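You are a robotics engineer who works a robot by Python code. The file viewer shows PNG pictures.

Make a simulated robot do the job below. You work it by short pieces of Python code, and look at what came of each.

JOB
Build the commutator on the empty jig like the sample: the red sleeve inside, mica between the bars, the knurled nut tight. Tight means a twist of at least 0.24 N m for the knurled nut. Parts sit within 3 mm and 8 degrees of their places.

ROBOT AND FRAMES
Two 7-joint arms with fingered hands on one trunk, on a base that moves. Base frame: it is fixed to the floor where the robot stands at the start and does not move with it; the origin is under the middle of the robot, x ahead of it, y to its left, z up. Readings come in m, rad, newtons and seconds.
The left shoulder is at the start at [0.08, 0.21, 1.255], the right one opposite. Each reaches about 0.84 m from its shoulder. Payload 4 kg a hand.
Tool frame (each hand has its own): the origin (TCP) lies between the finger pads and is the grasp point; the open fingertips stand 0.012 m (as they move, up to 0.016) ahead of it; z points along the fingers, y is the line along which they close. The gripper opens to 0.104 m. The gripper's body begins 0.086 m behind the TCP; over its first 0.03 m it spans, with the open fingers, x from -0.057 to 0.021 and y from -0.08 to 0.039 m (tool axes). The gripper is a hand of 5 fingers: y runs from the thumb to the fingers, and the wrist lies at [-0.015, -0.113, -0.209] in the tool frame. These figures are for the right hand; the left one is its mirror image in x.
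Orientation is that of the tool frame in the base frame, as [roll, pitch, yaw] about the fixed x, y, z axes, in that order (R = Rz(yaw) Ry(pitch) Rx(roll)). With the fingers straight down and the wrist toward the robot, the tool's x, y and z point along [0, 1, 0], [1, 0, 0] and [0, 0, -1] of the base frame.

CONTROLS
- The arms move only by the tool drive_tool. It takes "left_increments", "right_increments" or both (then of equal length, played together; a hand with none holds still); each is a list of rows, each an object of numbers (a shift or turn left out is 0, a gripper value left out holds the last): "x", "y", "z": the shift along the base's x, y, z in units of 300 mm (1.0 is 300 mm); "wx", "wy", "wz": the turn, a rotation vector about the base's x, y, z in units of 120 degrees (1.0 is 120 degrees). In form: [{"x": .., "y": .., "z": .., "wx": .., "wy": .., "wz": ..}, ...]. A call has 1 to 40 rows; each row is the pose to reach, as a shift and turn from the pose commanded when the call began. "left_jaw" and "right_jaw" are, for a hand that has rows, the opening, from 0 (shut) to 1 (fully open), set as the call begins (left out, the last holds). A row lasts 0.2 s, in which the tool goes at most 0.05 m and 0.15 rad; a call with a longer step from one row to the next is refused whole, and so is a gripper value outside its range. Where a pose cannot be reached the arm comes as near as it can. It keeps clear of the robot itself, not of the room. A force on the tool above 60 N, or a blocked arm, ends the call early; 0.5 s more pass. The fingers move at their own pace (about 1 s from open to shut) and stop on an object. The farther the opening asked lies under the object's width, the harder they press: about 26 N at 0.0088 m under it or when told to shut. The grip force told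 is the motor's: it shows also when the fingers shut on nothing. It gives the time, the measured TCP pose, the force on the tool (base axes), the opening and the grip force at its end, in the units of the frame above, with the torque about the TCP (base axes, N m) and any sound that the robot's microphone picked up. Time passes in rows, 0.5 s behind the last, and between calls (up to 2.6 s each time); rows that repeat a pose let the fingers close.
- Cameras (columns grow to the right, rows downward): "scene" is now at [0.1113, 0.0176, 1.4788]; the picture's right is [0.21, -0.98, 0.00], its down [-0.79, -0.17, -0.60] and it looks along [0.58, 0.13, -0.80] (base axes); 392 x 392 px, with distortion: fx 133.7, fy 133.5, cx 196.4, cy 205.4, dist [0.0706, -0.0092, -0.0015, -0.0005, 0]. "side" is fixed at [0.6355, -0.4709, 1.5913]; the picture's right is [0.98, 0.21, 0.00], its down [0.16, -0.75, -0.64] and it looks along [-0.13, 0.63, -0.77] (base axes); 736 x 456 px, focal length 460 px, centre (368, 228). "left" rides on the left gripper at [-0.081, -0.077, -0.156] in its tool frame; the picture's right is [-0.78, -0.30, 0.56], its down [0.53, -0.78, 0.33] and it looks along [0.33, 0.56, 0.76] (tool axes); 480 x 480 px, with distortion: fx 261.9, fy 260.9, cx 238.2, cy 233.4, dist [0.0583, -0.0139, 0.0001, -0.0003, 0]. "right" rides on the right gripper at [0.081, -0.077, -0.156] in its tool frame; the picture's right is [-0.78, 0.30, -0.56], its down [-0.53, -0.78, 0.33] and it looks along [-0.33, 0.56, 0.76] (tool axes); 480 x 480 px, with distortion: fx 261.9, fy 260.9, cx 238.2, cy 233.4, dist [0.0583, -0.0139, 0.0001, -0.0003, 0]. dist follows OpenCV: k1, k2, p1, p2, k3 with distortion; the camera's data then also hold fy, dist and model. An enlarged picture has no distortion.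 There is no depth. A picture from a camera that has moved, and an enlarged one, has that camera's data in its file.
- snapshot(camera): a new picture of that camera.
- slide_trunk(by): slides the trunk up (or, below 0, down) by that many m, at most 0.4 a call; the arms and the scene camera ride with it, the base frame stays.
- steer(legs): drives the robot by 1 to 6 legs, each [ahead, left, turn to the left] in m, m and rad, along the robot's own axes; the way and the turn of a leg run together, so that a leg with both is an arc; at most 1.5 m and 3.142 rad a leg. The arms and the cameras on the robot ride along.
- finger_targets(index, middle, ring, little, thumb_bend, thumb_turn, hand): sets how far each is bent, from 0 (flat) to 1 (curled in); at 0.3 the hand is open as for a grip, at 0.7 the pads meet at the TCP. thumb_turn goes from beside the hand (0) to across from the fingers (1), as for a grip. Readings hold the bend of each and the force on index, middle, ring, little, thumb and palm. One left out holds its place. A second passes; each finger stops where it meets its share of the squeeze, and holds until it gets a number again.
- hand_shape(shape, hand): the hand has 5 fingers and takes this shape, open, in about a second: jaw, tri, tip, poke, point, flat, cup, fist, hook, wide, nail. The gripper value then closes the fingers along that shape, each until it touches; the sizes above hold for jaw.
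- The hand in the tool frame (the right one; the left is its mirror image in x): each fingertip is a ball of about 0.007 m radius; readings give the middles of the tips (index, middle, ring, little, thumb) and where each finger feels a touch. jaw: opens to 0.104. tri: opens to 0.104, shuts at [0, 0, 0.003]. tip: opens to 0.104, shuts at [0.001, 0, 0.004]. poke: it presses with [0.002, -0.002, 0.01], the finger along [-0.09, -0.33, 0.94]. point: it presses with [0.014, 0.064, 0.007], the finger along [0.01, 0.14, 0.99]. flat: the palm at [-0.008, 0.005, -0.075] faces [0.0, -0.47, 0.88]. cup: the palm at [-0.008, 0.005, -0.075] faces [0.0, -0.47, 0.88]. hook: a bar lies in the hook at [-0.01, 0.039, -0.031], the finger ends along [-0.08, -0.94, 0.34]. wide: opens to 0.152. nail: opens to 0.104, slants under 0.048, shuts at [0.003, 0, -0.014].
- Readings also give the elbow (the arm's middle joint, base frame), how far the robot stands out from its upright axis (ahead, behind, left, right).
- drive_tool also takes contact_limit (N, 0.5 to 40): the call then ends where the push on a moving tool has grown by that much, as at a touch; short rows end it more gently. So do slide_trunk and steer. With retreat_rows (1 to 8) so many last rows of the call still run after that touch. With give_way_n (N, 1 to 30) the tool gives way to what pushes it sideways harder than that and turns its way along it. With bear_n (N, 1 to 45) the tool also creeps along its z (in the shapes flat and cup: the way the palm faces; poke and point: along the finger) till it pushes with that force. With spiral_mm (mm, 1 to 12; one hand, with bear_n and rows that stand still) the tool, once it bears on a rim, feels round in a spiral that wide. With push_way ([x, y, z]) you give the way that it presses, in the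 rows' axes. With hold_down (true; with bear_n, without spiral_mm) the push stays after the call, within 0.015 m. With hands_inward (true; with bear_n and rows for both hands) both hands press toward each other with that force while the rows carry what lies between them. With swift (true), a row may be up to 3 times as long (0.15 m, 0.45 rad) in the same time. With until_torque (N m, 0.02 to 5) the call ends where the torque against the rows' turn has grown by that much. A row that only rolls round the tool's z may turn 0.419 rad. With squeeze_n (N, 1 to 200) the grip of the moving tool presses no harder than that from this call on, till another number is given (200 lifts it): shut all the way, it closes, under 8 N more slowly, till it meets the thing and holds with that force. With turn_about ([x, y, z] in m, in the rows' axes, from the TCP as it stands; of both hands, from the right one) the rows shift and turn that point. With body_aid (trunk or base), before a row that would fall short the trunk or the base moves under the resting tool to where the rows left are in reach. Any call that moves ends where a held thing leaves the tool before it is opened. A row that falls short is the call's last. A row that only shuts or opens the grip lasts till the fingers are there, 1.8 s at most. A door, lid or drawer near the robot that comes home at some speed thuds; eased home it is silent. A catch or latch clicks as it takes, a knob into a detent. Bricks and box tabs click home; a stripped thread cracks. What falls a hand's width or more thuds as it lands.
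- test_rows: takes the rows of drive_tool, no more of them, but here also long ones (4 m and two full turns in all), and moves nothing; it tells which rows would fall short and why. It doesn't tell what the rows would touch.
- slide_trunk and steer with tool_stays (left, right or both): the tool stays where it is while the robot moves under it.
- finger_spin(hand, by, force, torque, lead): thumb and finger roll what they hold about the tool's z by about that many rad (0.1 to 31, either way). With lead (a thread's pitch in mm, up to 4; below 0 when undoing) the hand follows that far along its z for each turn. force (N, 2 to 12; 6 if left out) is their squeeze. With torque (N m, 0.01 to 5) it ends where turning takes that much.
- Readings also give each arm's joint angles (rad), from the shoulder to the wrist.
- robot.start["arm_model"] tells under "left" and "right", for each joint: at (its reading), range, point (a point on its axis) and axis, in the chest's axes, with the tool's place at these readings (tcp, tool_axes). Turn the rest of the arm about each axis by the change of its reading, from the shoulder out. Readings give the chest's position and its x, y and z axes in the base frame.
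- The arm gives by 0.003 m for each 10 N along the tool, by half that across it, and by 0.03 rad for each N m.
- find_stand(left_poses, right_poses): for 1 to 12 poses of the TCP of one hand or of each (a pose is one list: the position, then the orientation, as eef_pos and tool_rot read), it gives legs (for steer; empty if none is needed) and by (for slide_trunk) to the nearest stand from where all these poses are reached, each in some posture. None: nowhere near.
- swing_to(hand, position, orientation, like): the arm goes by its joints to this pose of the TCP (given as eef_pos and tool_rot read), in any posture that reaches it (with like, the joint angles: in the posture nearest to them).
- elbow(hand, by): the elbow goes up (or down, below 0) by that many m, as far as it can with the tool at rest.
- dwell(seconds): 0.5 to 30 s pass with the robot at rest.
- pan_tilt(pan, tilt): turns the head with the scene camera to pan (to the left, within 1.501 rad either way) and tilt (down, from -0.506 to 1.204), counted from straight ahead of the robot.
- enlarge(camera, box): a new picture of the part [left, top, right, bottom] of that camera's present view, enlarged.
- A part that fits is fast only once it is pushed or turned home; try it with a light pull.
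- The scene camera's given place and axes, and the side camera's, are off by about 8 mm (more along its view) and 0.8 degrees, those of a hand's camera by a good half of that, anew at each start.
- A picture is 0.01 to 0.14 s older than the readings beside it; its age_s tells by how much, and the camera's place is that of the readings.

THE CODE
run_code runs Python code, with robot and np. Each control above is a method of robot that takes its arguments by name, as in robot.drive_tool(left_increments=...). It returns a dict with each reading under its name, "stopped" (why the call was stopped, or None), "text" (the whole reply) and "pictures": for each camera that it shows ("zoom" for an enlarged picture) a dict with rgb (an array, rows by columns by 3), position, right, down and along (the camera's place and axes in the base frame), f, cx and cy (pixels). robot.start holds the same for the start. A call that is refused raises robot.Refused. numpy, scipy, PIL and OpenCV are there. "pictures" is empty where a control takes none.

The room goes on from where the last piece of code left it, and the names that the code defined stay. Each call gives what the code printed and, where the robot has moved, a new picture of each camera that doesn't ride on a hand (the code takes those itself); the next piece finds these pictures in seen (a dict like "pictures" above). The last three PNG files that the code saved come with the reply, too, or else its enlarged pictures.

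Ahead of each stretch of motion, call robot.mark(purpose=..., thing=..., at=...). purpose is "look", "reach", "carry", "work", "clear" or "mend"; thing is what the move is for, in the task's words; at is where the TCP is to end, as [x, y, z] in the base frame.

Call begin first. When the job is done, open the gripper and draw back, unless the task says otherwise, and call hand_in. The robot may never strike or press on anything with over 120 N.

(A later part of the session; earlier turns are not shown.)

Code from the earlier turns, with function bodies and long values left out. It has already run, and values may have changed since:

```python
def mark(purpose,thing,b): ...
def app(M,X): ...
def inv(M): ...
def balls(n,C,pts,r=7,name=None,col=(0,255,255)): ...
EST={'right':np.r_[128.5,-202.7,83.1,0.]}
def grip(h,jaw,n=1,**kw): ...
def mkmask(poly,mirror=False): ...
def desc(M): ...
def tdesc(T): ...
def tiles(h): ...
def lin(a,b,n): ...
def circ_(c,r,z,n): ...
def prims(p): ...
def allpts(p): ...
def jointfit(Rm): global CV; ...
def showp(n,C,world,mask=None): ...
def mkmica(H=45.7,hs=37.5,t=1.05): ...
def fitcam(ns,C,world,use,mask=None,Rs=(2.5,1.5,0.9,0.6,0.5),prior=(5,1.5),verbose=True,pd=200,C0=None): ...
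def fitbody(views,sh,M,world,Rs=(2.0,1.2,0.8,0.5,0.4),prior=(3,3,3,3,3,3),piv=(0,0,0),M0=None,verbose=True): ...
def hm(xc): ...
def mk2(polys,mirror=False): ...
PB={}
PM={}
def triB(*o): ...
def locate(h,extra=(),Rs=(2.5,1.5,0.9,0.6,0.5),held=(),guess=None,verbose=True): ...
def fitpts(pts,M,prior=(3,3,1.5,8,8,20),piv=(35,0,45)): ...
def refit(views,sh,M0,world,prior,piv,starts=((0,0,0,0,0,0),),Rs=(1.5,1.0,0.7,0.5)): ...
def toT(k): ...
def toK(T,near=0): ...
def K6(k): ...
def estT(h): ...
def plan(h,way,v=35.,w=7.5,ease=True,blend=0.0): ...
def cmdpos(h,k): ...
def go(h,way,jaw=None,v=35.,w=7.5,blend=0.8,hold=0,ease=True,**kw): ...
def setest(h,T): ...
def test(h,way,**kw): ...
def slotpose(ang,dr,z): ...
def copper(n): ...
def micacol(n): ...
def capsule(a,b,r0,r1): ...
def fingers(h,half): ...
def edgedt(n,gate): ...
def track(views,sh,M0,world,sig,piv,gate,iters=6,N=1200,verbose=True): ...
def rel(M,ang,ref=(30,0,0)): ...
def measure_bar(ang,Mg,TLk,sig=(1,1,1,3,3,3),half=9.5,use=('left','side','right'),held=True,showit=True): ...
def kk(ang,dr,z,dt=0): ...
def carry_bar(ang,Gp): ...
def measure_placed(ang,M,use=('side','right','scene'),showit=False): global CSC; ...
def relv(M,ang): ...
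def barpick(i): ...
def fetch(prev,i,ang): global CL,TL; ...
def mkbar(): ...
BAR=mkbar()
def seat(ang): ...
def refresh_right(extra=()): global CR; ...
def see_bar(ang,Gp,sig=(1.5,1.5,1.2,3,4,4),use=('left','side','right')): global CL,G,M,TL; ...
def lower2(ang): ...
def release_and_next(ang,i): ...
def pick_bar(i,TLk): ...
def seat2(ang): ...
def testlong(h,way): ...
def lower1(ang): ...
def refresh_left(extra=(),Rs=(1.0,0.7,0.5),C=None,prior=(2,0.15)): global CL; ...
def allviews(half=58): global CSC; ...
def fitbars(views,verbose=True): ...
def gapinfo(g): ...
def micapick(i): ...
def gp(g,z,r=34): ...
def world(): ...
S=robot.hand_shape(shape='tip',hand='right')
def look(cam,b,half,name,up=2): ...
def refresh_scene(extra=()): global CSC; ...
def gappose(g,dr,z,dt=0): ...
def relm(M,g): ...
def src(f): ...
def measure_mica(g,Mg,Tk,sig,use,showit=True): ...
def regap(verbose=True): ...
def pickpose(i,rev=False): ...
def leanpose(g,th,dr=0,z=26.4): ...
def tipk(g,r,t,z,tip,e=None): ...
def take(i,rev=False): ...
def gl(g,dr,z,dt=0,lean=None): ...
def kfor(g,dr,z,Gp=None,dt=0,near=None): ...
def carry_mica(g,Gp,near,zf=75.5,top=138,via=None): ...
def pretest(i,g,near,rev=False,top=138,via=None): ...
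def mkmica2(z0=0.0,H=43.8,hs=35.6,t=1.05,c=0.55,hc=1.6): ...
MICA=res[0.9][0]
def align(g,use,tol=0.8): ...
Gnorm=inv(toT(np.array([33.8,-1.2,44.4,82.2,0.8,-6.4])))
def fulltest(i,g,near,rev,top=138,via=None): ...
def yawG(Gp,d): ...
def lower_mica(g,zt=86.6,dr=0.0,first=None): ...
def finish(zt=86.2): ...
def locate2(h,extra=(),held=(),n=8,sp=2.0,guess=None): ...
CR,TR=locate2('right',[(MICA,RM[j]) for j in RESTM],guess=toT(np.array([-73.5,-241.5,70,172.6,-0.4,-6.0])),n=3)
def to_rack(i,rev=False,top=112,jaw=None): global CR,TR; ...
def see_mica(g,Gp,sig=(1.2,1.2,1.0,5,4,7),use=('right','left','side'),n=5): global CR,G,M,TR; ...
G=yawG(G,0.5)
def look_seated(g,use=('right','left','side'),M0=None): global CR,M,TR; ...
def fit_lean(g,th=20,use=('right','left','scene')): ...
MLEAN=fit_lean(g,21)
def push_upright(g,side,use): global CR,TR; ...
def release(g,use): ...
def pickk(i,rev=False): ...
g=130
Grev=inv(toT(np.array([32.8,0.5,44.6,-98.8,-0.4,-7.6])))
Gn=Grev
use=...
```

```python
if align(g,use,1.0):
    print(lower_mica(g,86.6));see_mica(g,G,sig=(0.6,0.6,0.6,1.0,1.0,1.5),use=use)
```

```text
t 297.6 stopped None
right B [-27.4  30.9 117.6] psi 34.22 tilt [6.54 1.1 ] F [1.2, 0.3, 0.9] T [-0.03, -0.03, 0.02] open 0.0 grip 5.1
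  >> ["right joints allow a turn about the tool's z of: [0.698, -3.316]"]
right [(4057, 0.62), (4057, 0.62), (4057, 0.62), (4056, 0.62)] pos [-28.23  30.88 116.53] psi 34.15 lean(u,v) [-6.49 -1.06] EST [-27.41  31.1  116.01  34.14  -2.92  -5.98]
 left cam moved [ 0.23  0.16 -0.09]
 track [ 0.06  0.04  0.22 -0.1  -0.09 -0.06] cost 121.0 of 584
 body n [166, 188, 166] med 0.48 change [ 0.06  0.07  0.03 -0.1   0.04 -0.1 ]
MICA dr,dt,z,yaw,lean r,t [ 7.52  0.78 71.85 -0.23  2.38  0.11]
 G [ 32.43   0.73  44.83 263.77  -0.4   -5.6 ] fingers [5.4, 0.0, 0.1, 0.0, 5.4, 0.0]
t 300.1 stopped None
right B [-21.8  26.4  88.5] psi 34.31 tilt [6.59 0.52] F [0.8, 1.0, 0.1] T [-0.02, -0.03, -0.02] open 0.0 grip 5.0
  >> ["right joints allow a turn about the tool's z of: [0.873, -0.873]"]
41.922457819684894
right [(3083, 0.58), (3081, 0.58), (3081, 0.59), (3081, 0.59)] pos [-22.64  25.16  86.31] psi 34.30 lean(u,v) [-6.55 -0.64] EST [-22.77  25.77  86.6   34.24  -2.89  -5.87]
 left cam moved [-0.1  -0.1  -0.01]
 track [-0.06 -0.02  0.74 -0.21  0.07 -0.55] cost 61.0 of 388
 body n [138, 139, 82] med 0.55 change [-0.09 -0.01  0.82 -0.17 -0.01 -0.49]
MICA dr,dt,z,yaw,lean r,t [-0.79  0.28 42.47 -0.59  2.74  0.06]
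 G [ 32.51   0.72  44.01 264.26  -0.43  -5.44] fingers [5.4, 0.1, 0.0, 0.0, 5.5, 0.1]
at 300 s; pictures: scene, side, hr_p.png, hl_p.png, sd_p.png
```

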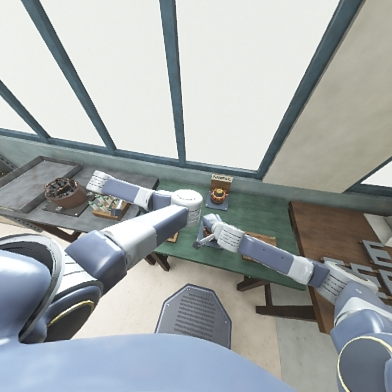

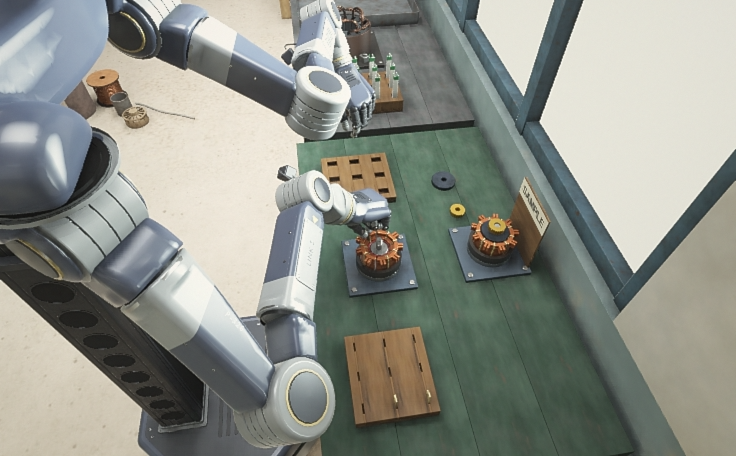

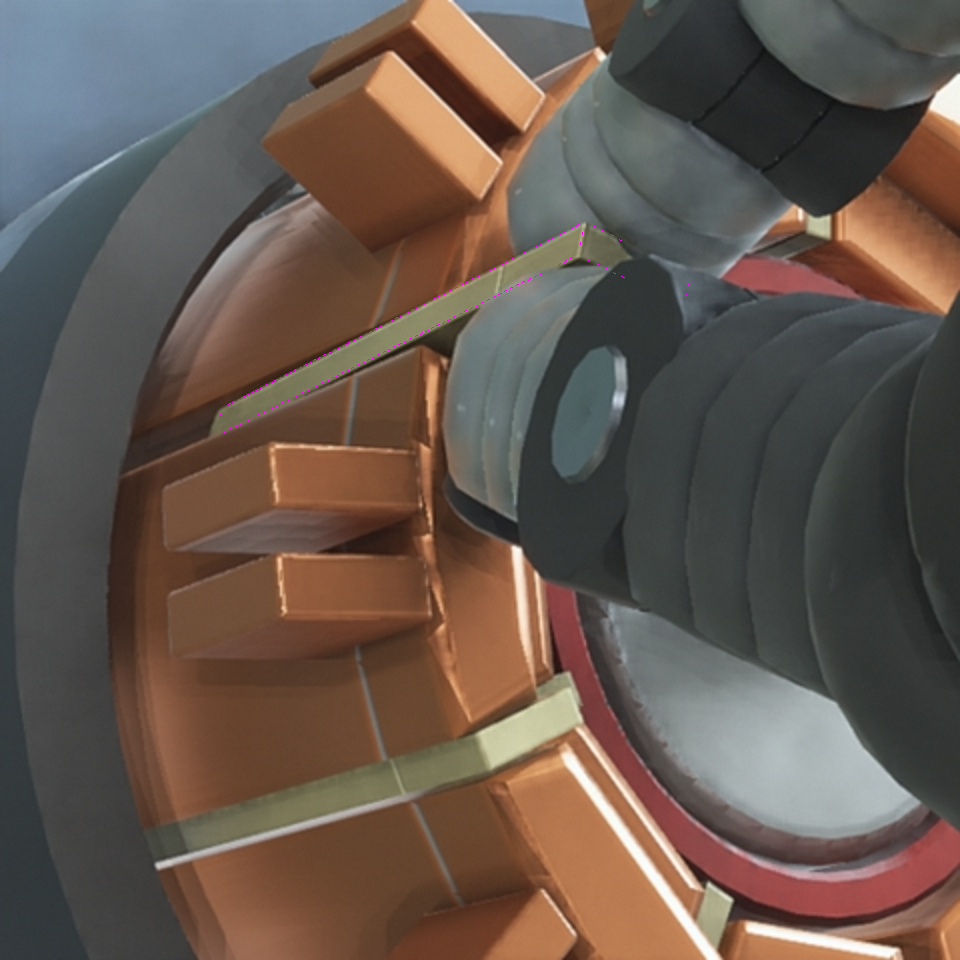

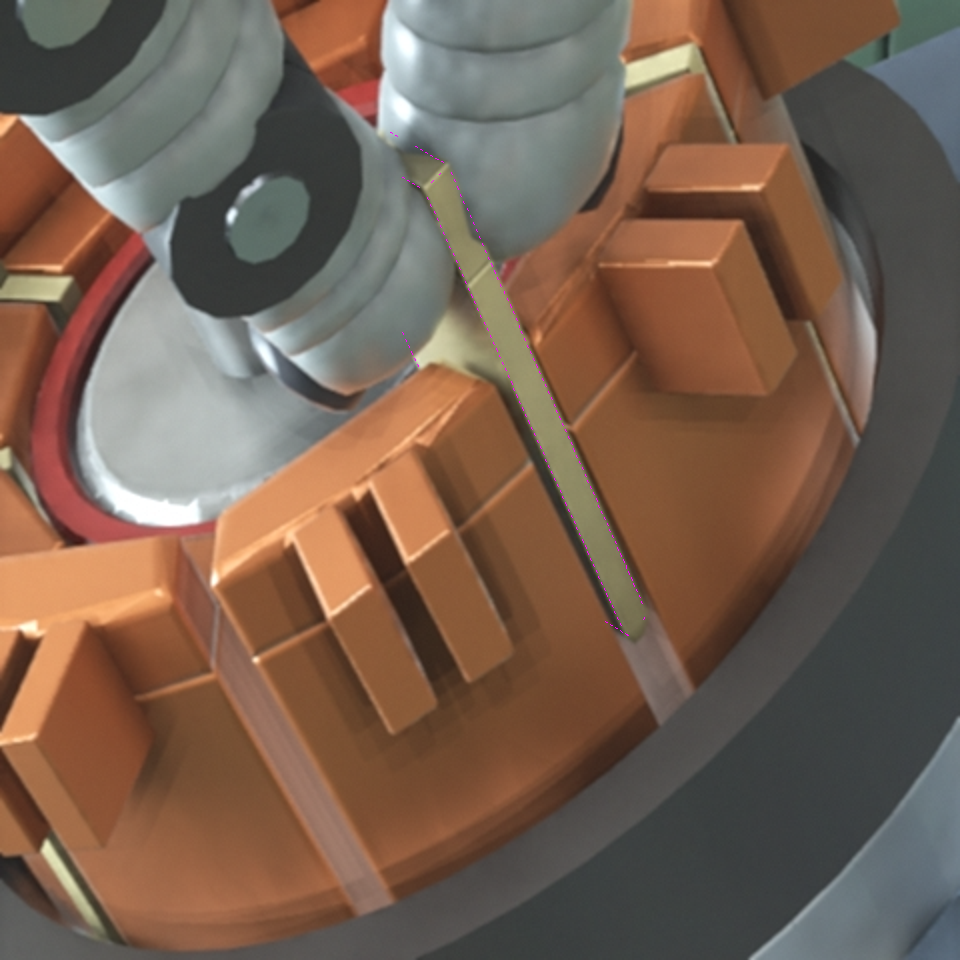

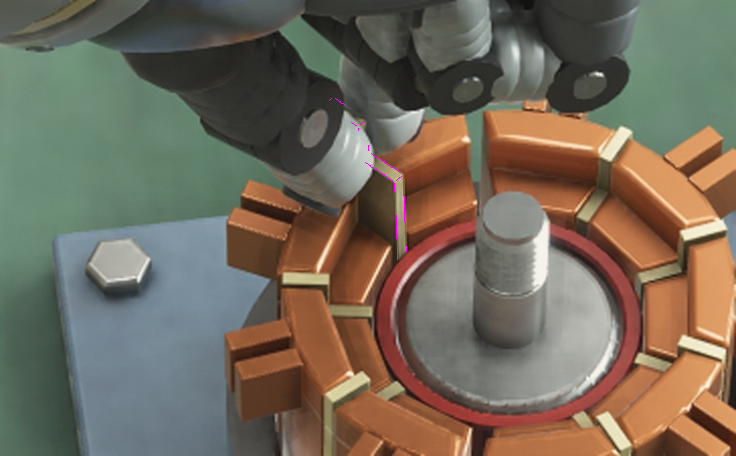

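```python
def nudge(g,dr,dz=0):
    k=EST['right'].copy();k[:2]+=dr*np.array([np.cos(np.radians(g)),np.sin(np.radians(g))]);k[2]+=dz
    go('right',[k],v=3,w=2,ease=False)
nudge(g,1.0,-0.3)
release(g,use)
```

```text
t 300.6 stopped None
right B [-22.8  26.4  86.8] psi 34.33 tilt [6.65 0.43] F [0.6, 0.5, 0.0] T [0.0, 0.02, 0.01] open 0.0 grip 4.9
  >> ["right joints allow a turn about the tool's z of: [0.873, -0.873]"]
mid -1.0 jaw 0.062
t 302.3 stopped None
right B [-22.8  26.4  86.8] psi 34.31 tilt [6.59 0.52] F [0.4, 0.1, -0.2] T [-0.01, -0.02, -0.01] open 0.0045 grip 0.1
  >> ["right joints allow a turn about the tool's z of: [0.873, -0.873]"]
  fingers [0.0, 0.1, 0.0, 0.1, 0.0, 0.0] tips [[1.4, 10.0, 5.0], [-8.0, -4.3, -46.9], [0.3, -12.4, 2.6]]
right [(3088, 0.56), (3088, 0.56), (3088, 0.56)] pos [-22.86  25.98  85.62] psi 34.31 lean(u,v) [-6.56 -0.63] EST [-23.28  25.93  86.01  34.14  -3.16  -5.79]
at 302 s; pictures: scene, side, hr_p.png, hl_p.png, sd_p.png
```

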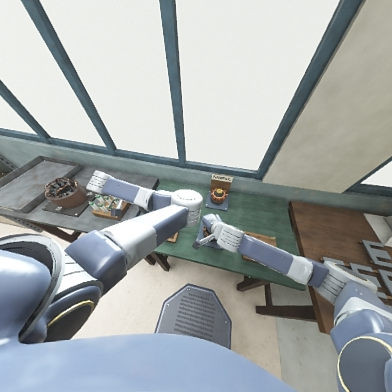

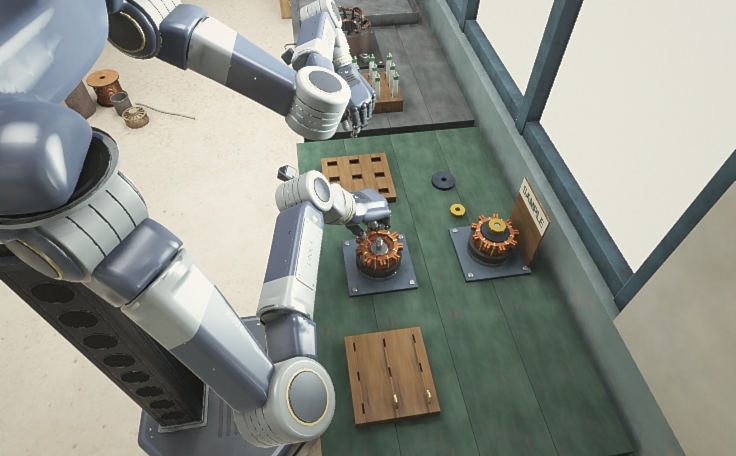

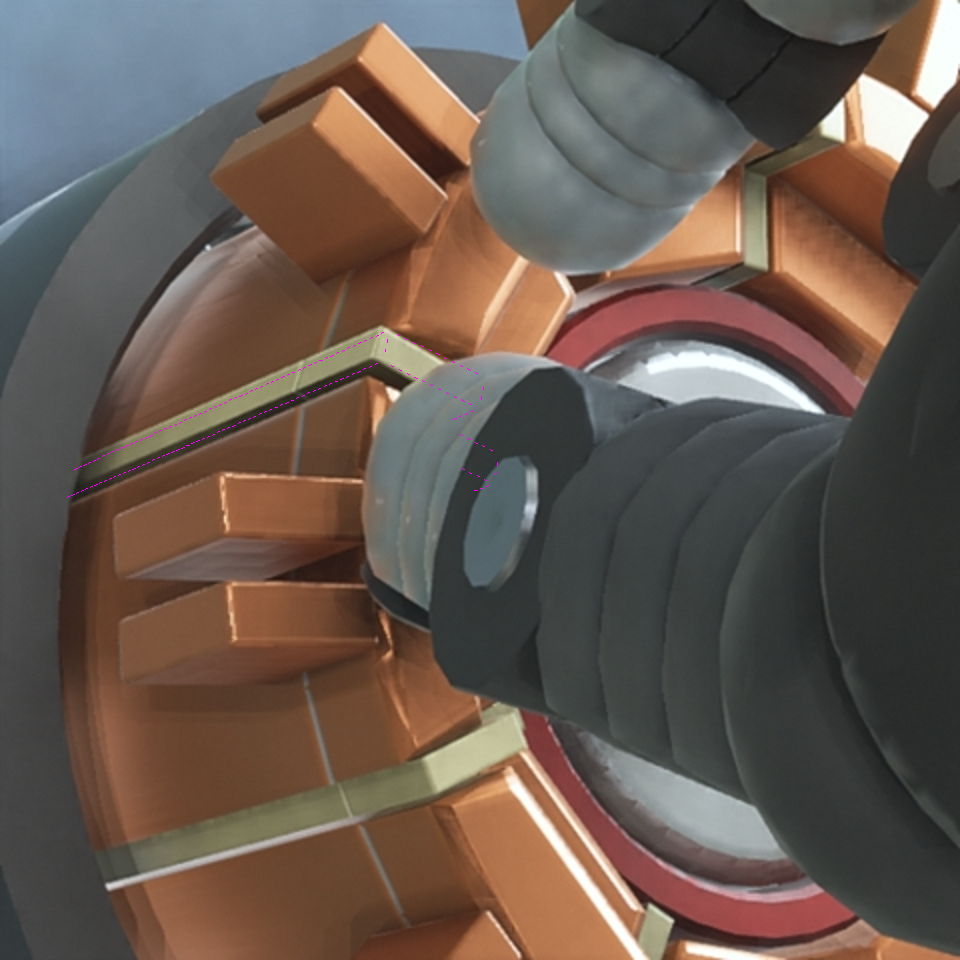

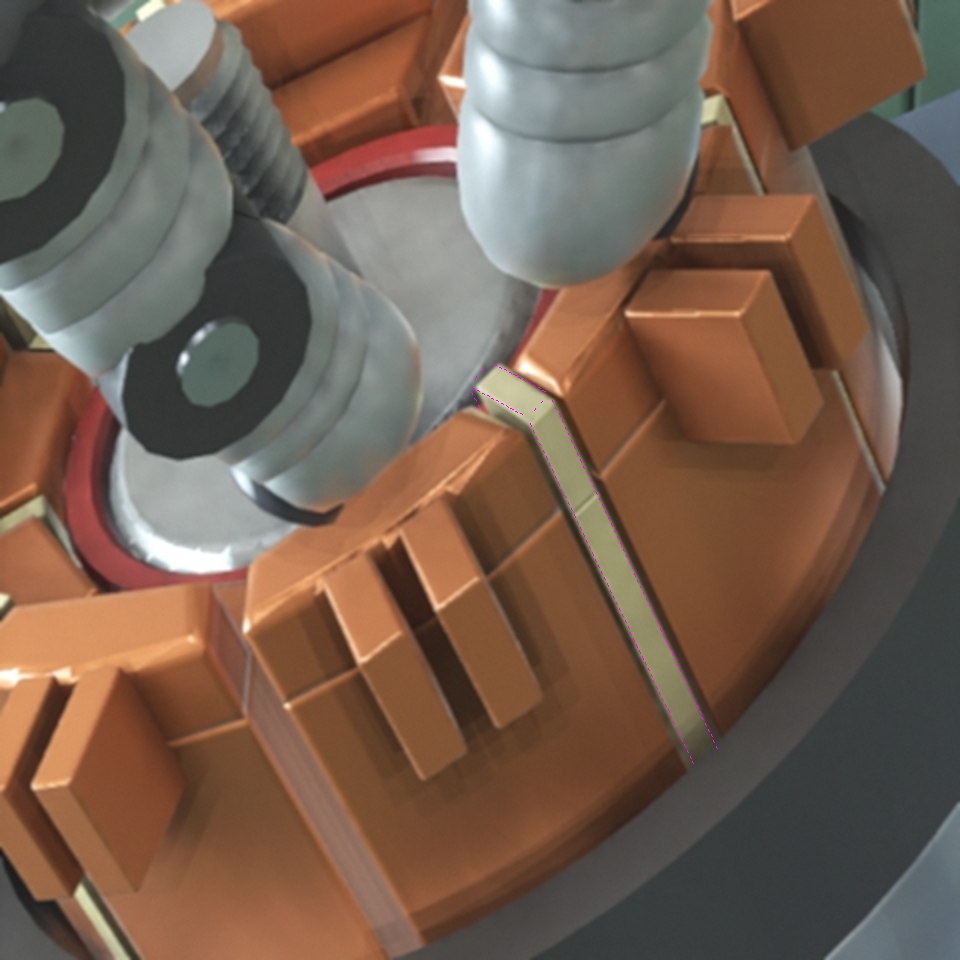

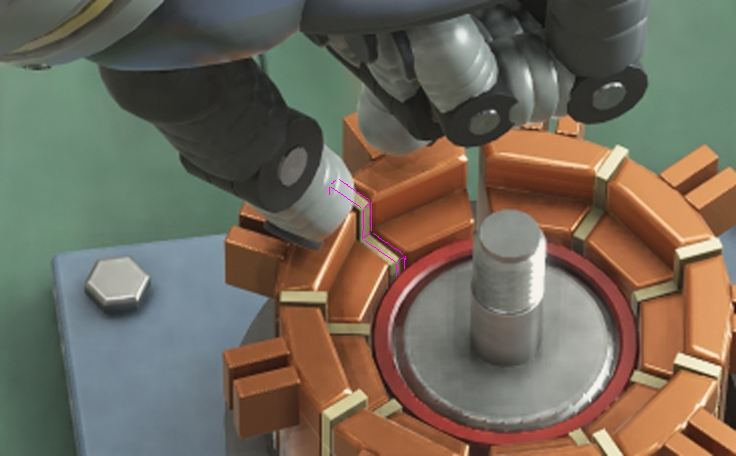

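```python
PM[130]=gappose(130,0.1,26.4)
Gn=Gnorm
ok=fulltest(7,250,-28,False,top=132);fulltest(8,250,-28,False,top=132)
if ok: to_rack(7,False,top=122)
```

```text
7 250 17 every row is in reach
8 250 17 every row is in reach
t 306.1 stopped None
right B [ -21.5 -297.6   72.7] psi -6.59 tilt [ 6.86 -0.68] F [-0.5, -0.9, 0.1] T [-0.03, -0.01, -0.03] open 0.0045 grip 0.1
  >> ["right joints allow a turn about the tool's z of: [1.571, -1.222]"]
right [(1136, 0.27), (1136, 0.27), (1079, 0.51), (1079, 0.51)] pos [ -22.53 -295.88   72.15] psi -6.56 lean(u,v) [-6.83  0.69] EST [ -22.05 -297.7    70.     -7.      0.     -7.  ]
at 306 s; pictures: scene, side, hr_p.png
```

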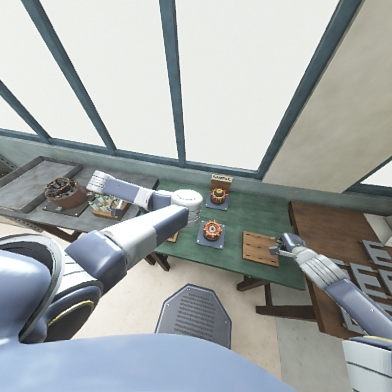

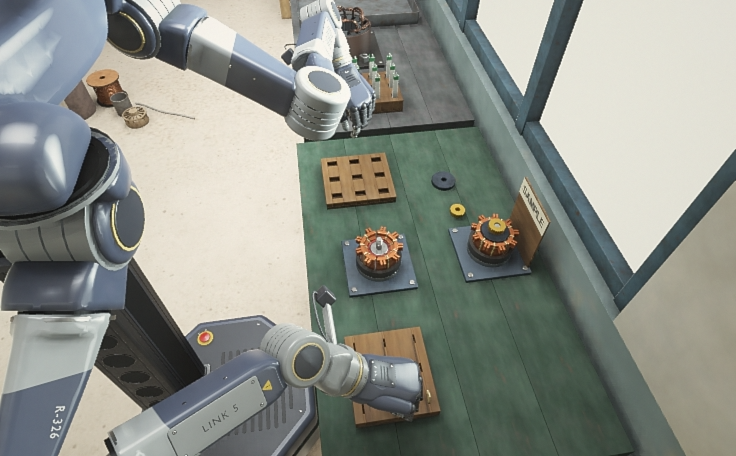

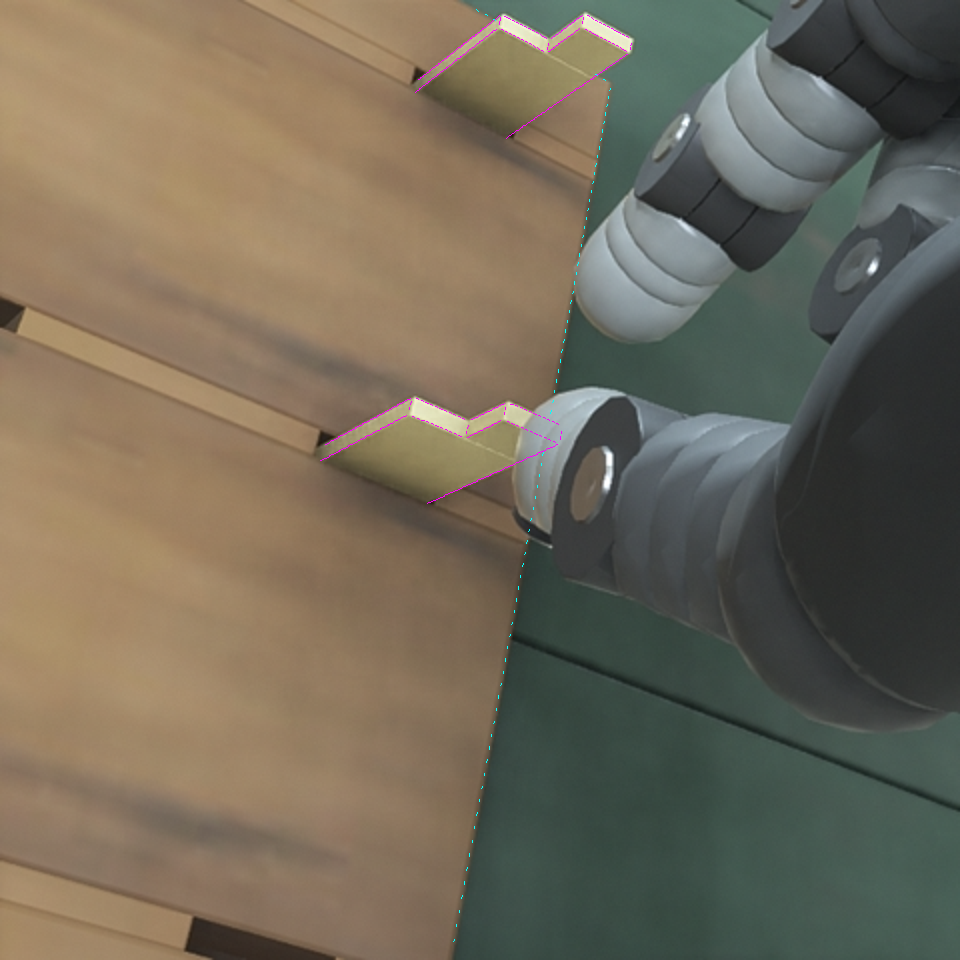

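```python
g=250
regap(False)
if pretest(7,g,-28,False,top=130):
    take(7);carry_mica(g,Gn,-28,top=130)
    use=('right','left','side')
    see_mica(g,Gn,sig=(1.3,1.3,1,3,3,4),use=use,n=8)
```

```text
left cam moved [-0.18 -0.59  0.16]
90 -0.22 0.6 [3.13 3.12]
250 0.13 0.4 [3.18 3.41]
13 every row is in reach
t 307.5 stopped None
right B [ -21.  -297.5   51.2] psi -6.94 tilt [ 6.74 -0.7 ] F [0.6, 0.1, -0.9] T [0.01, 0.0, 0.01] open 0.0132 grip 0.1
  >> ["right joints allow a turn about the tool's z of: [1.571, -5.76]"]
t 308.8 stopped None
right B [ -21.1 -297.5   51.3] psi -6.94 tilt [ 6.74 -0.7 ] F [-1.3, 0.3, -0.2] T [0.0, 0.03, 0.0] open 0.0003 grip 5.2
  >> ["right joints allow a turn about the tool's z of: [1.571, -5.76]"]
  fingers [5.2, 0.0, 0.0, 0.0, 5.1, 0.1] tips [[1.9, 6.1, 4.6], [-8.6, -3.2, -50.6], [0.4, -8.2, 2.8]]
t 313.0 stopped None
right B [-17.6 -38.2 117.8] psi -27.75 tilt [7.11 0.1 ] F [-0.3, -0.1, 0.3] T [0.0, 0.01, -0.01] open 0.0003 grip 5.3
  >> ["right joints allow a turn about the tool's z of: [0.175, -4.712]"]
right [(7989, 0.84), (7989, 0.84), (7983, 0.84), (5145, 1.13)] pos [-16.42 -39.77 117.67] psi -27.85 lean(u,v) [-7.18 -0.09] EST [-15.55 -39.82 119.69 -27.58   3.28  -6.06]
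 left cam moved [ 0.08  0.78 -0.02]
 track [ 1.38  0.03  0.04 -2.11  0.94  1.11] cost 109.0 of 492
 body n [174, 196, 60] med 0.58 change [ 1.45  0.   -0.07 -1.97  0.88  0.78]
MICA dr,dt,z,yaw,lean r,t [ 8.02 -2.03 73.47  0.7   3.46  1.68]
 G [32.26 -1.33 44.4  81.47  0.21 -8.47] fingers [5.0, 0.0, 0.1, 0.0, 4.9, 0.0]
at 313 s; pictures: scene, side, hr_p.png, hl_p.png, sd_p.png
```

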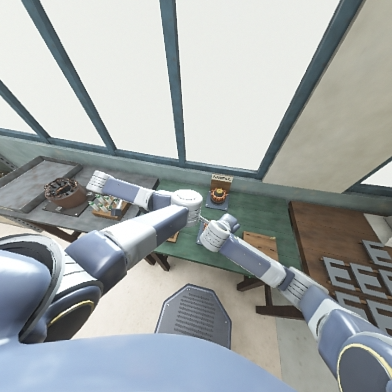

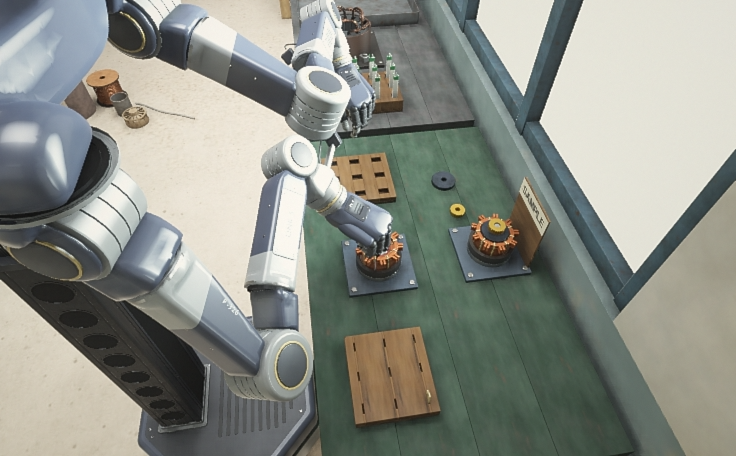

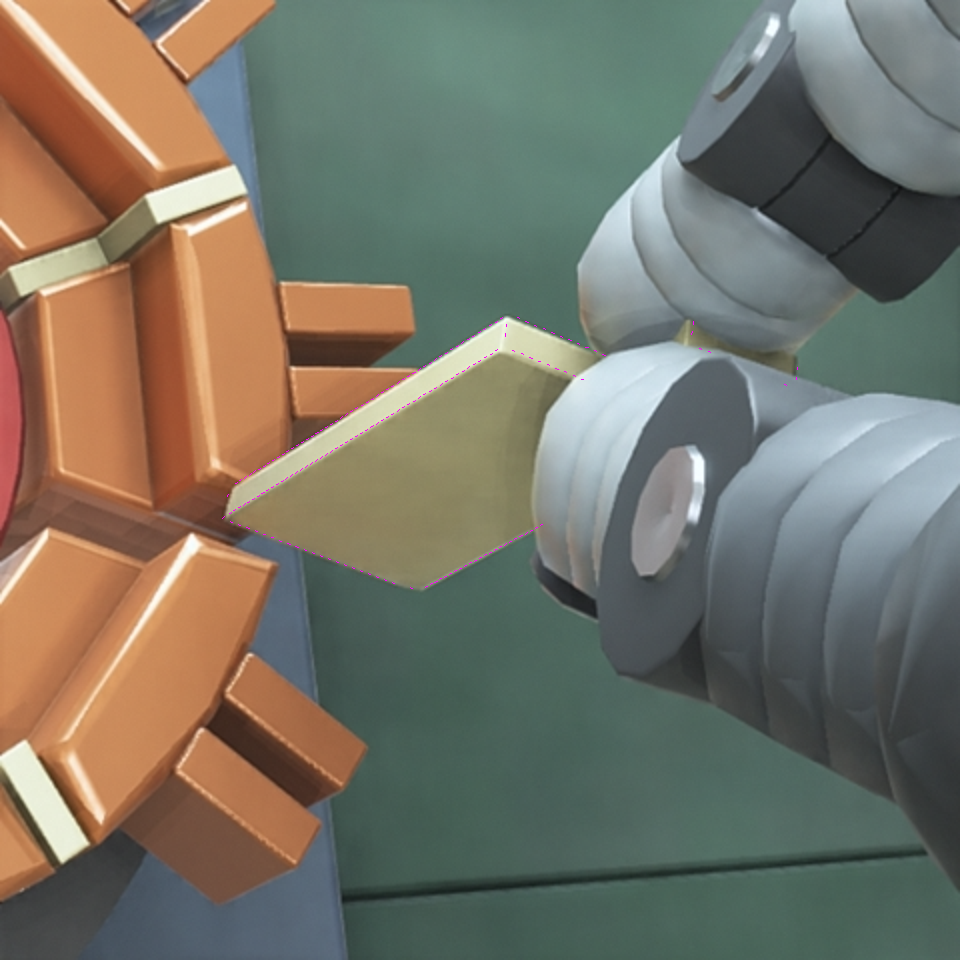

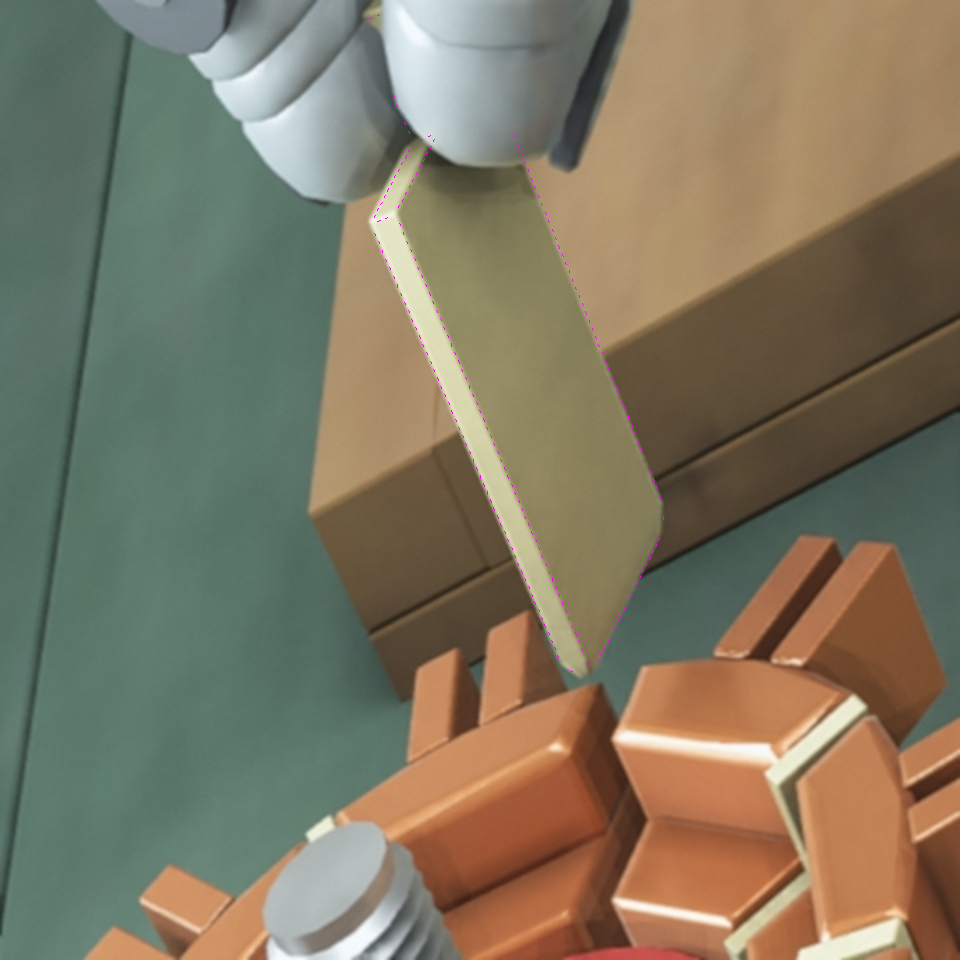

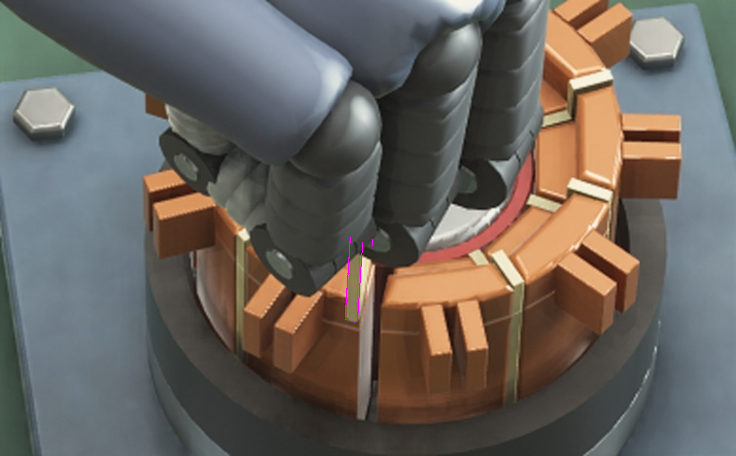

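```python
n_,t_=test('right',[kfor(g,7,71.3),kfor(g,6,58),kfor(g,0.3,46),kfor(g,0.3,42)],v=10);print(t_)
if 'every row' in t_ and align(g,use,1.0):
    print(lower_mica(g,87.2,dr=0.4));see_mica(g,G,sig=(0.6,0.6,0.6,1.0,1.0,1.5),use=use)
```

```text
every row is in reach
t 313.9 stopped None
right B [-13.9 -39.2 116.6] psi -28.73 tilt [ 7.99 -1.74] F [-0.5, -0.3, 0.4] T [-0.01, -0.01, 0.01] open 0.0003 grip 4.8
  >> ["right joints allow a turn about the tool's z of: [0.0, -4.712]"]
right [(8041, 0.86), (8039, 0.86), (8036, 0.86), (8034, 0.86)] pos [-13.76 -38.28 115.66] psi -28.76 lean(u,v) [-7.99  1.77] EST [-15.16 -38.33 115.56 -28.36   2.69  -8.1 ]
 left cam moved [0.03 0.15 0.31]
 track [-0.45 -0.31  0.1   0.9   0.03 -1.3 ] cost 109.0 of 501
 body n [173, 197, 74] med 0.43 change [-0.32 -0.19  0.1   0.65  0.24 -1.49]
MICA dr,dt,z,yaw,lean r,t [ 6.3   1.48 71.51 -1.76  2.36 -0.4 ]
 G [32.59 -1.13 44.31 82.98 -0.12 -7.86] fingers [4.7, 0.1, 0.0, 0.0, 4.8, 0.1]
at 314 s; pictures: scene, side, hr_p.png, hl_p.png, sd_p.png
```

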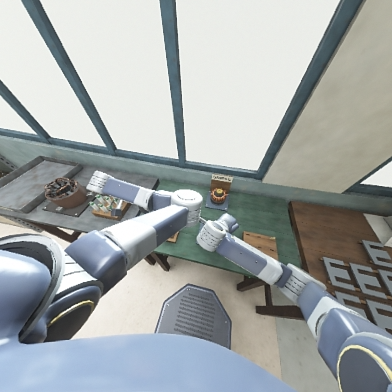

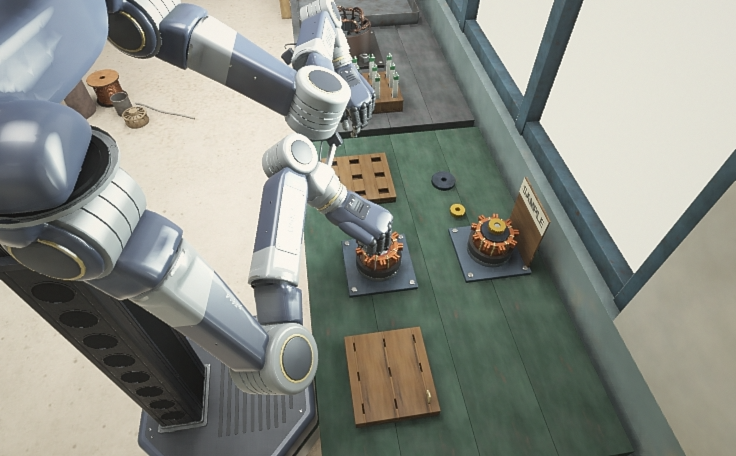

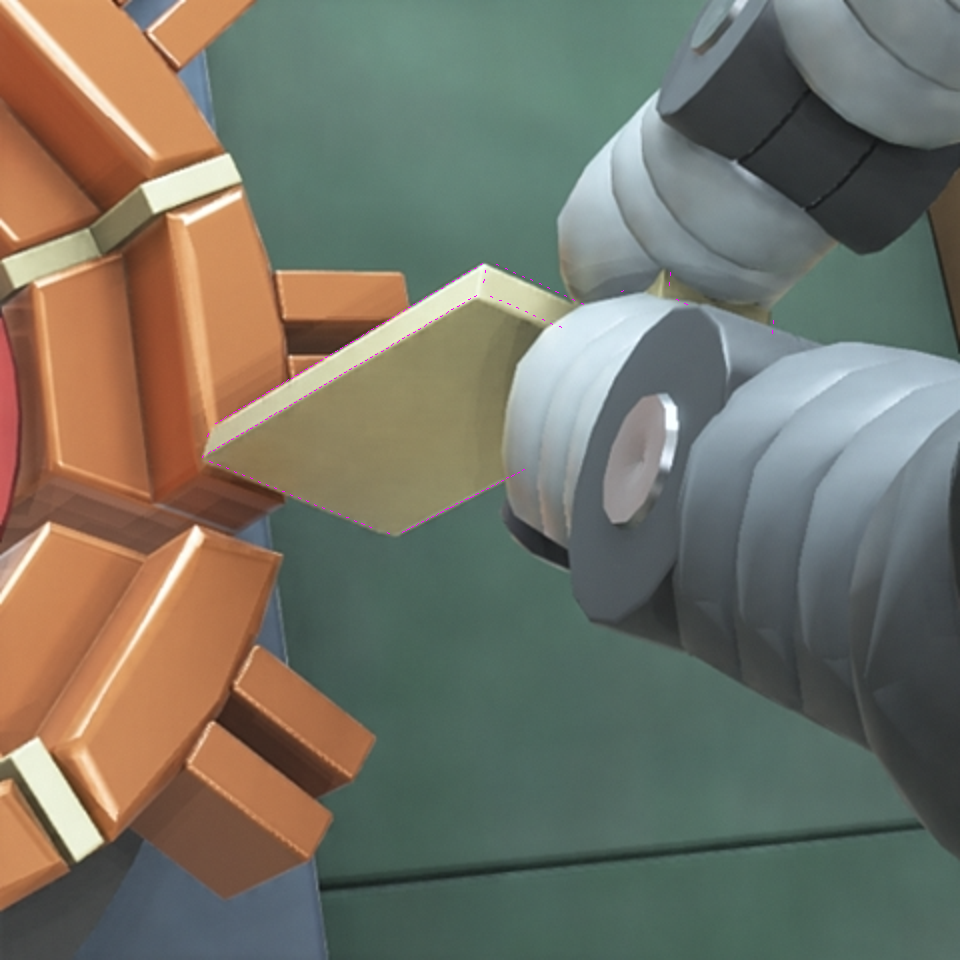

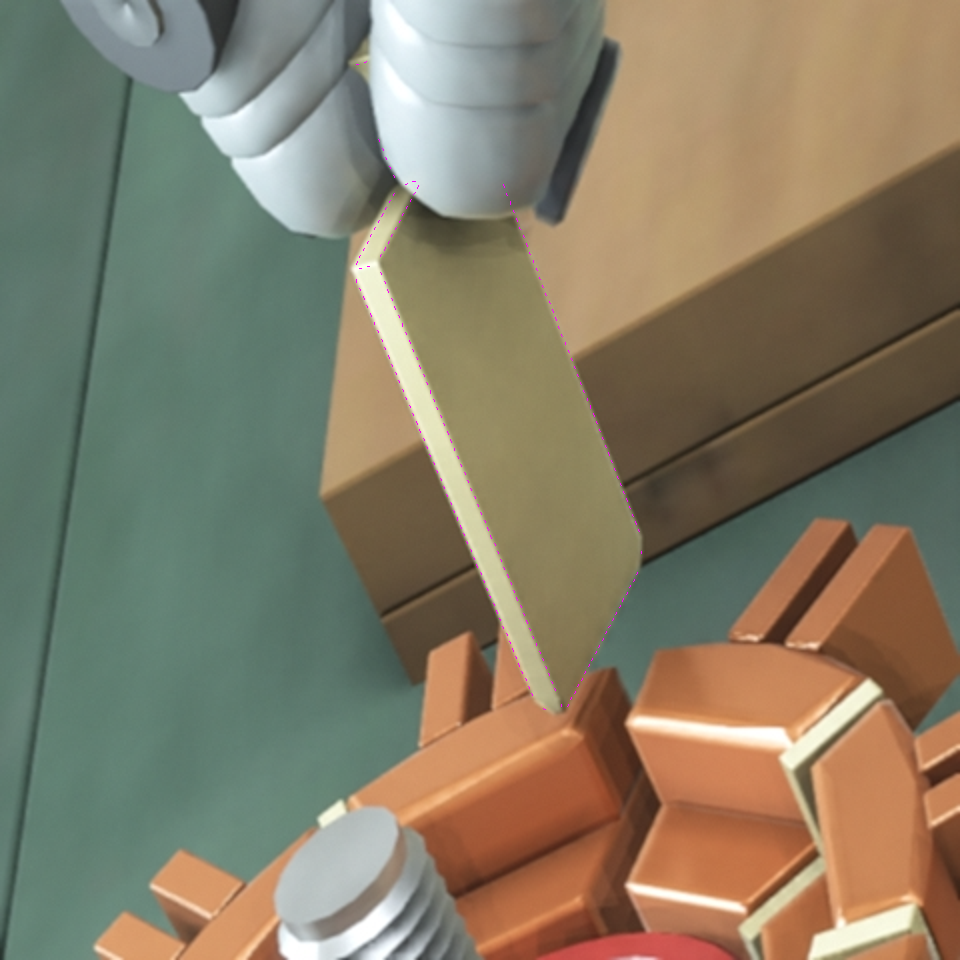

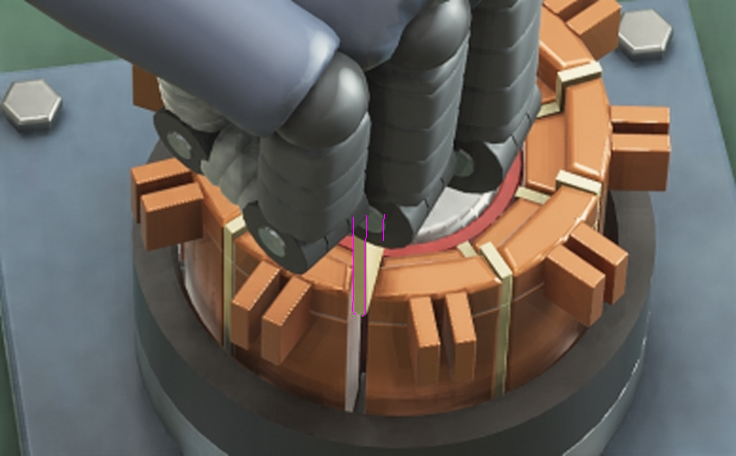

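```python
print(lower_mica(g,87.2,dr=0.4));see_mica(g,G,sig=(0.6,0.6,0.6,1.0,1.0,1.5),use=use)
```

```text
t 316.4 stopped None
right B [-12.8 -32.5  88.3] psi -27.19 tilt [ 7.63 -1.06] F [1.0, -0.8, 0.0] T [0.01, -0.02, -0.02] open 0.0003 grip 4.9
  >> ["right joints allow a turn about the tool's z of: [0.175, -1.745]"]
43.0464532349866
right [(7663, 0.82), (7662, 0.82), (7663, 0.83), (7663, 0.83)] pos [-13.47 -32.91  87.53] psi -27.20 lean(u,v) [-7.73  1.1 ] EST [-12.86 -32.49  87.2  -26.83   2.37  -7.55]
 left cam moved [-0.04 -0.15 -0.35]
 track [-0.12 -0.07 -0.05  0.86 -0.27 -0.02] cost 64.0 of 303
 body n [101, 100, 67] med 0.38 change [-0.33 -0.35  0.22  1.23 -0.39  0.16]
MICA dr,dt,z,yaw,lean r,t [ 0.81 -0.02 43.59 -0.04  2.3  -1.12]
 G [32.95 -0.69 44.11 82.81  0.12 -6.59] fingers [4.8, 0.0, 0.0, 0.1, 4.8, 0.1]
at 316 s; pictures: scene, side, hr_p.png, hl_p.png, sd_p.png
```

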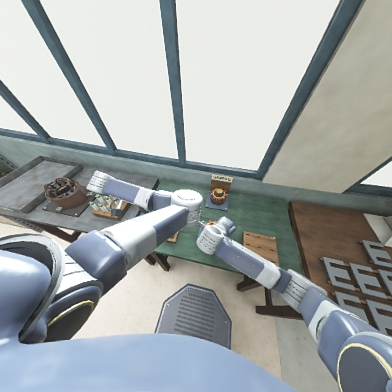

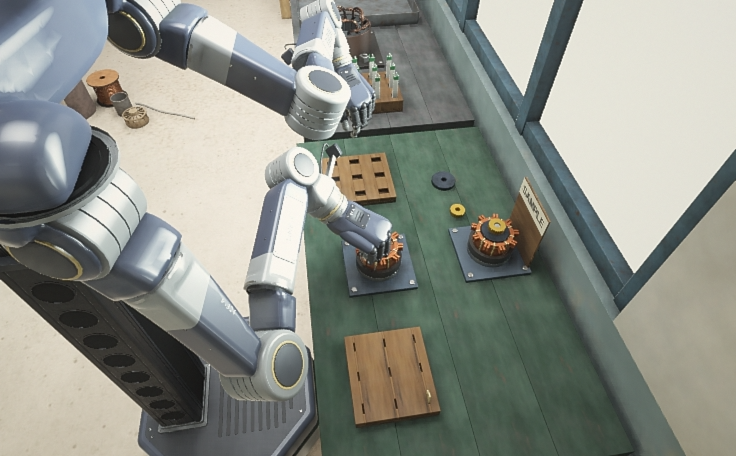

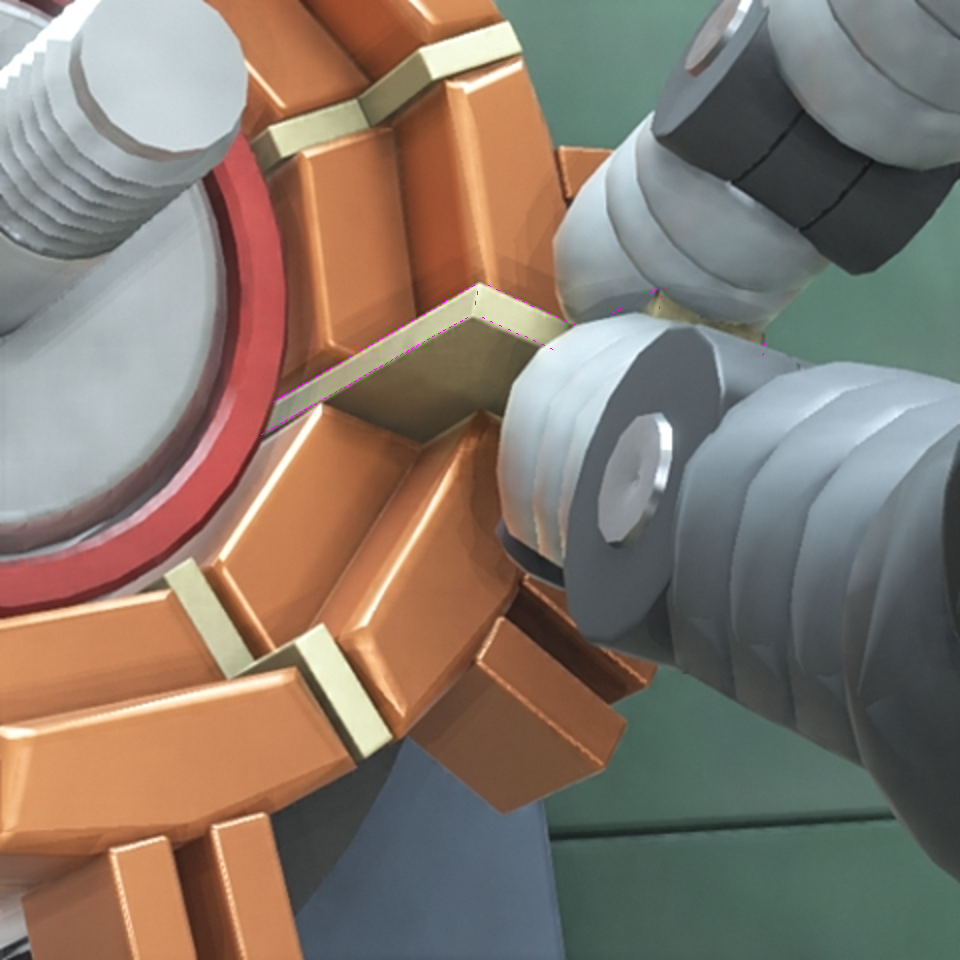

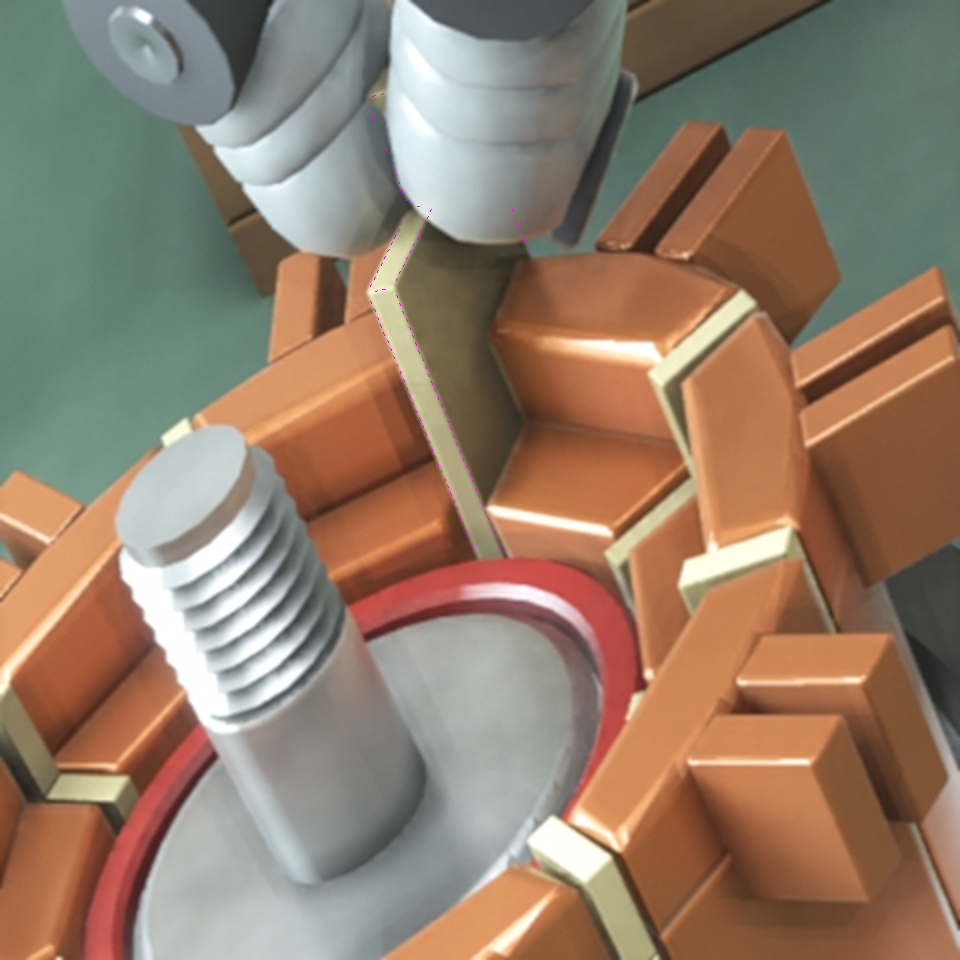

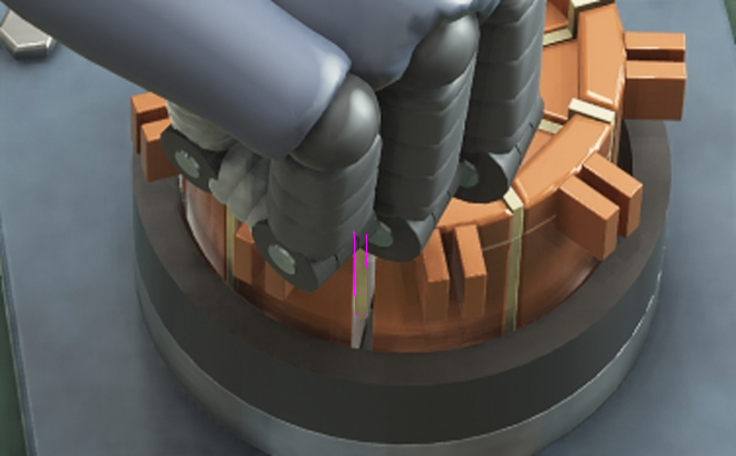

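```python
nudge(g,-0.5,-0.9)
release(g,use)
```

```text
t 316.8 stopped None
right B [-12.9 -34.   89.9] psi -27.19 tilt [ 7.63 -1.06] F [-0.5, 0.2, 0.0] T [0.02, 0.0, 0.01] open 0.0003 grip 5.3
  >> ["right joints allow a turn about the tool's z of: [0.175, -1.745]"]
mid -2.4 jaw 0.09
t 318.7 stopped None
right B [-12.8 -34.1  90. ] psi -27.19 tilt [ 7.63 -1.06] F [0.2, 0.4, 0.3] T [0.0, 0.0, 0.01] open 0.0085 grip 0.1
  >> ["right joints allow a turn about the tool's z of: [0.175, -1.745]"]
  fingers [0.0, 0.0, 0.0, 0.0, 0.1, 0.1] tips [[1.1, 10.8, 4.1], [-8.2, -4.7, -48.9], [-0.2, -13.0, 2.8]]
right [(7627, 0.8), (7627, 0.81), (7623, 0.81)] pos [-12.46 -32.65  86.95] psi -27.21 lean(u,v) [-7.72  1.07] EST [-13.3  -32.44  86.63 -27.04   2.54  -7.41]
at 319 s; pictures: scene, side, hr_p.png, hl_p.png, sd_p.png
```

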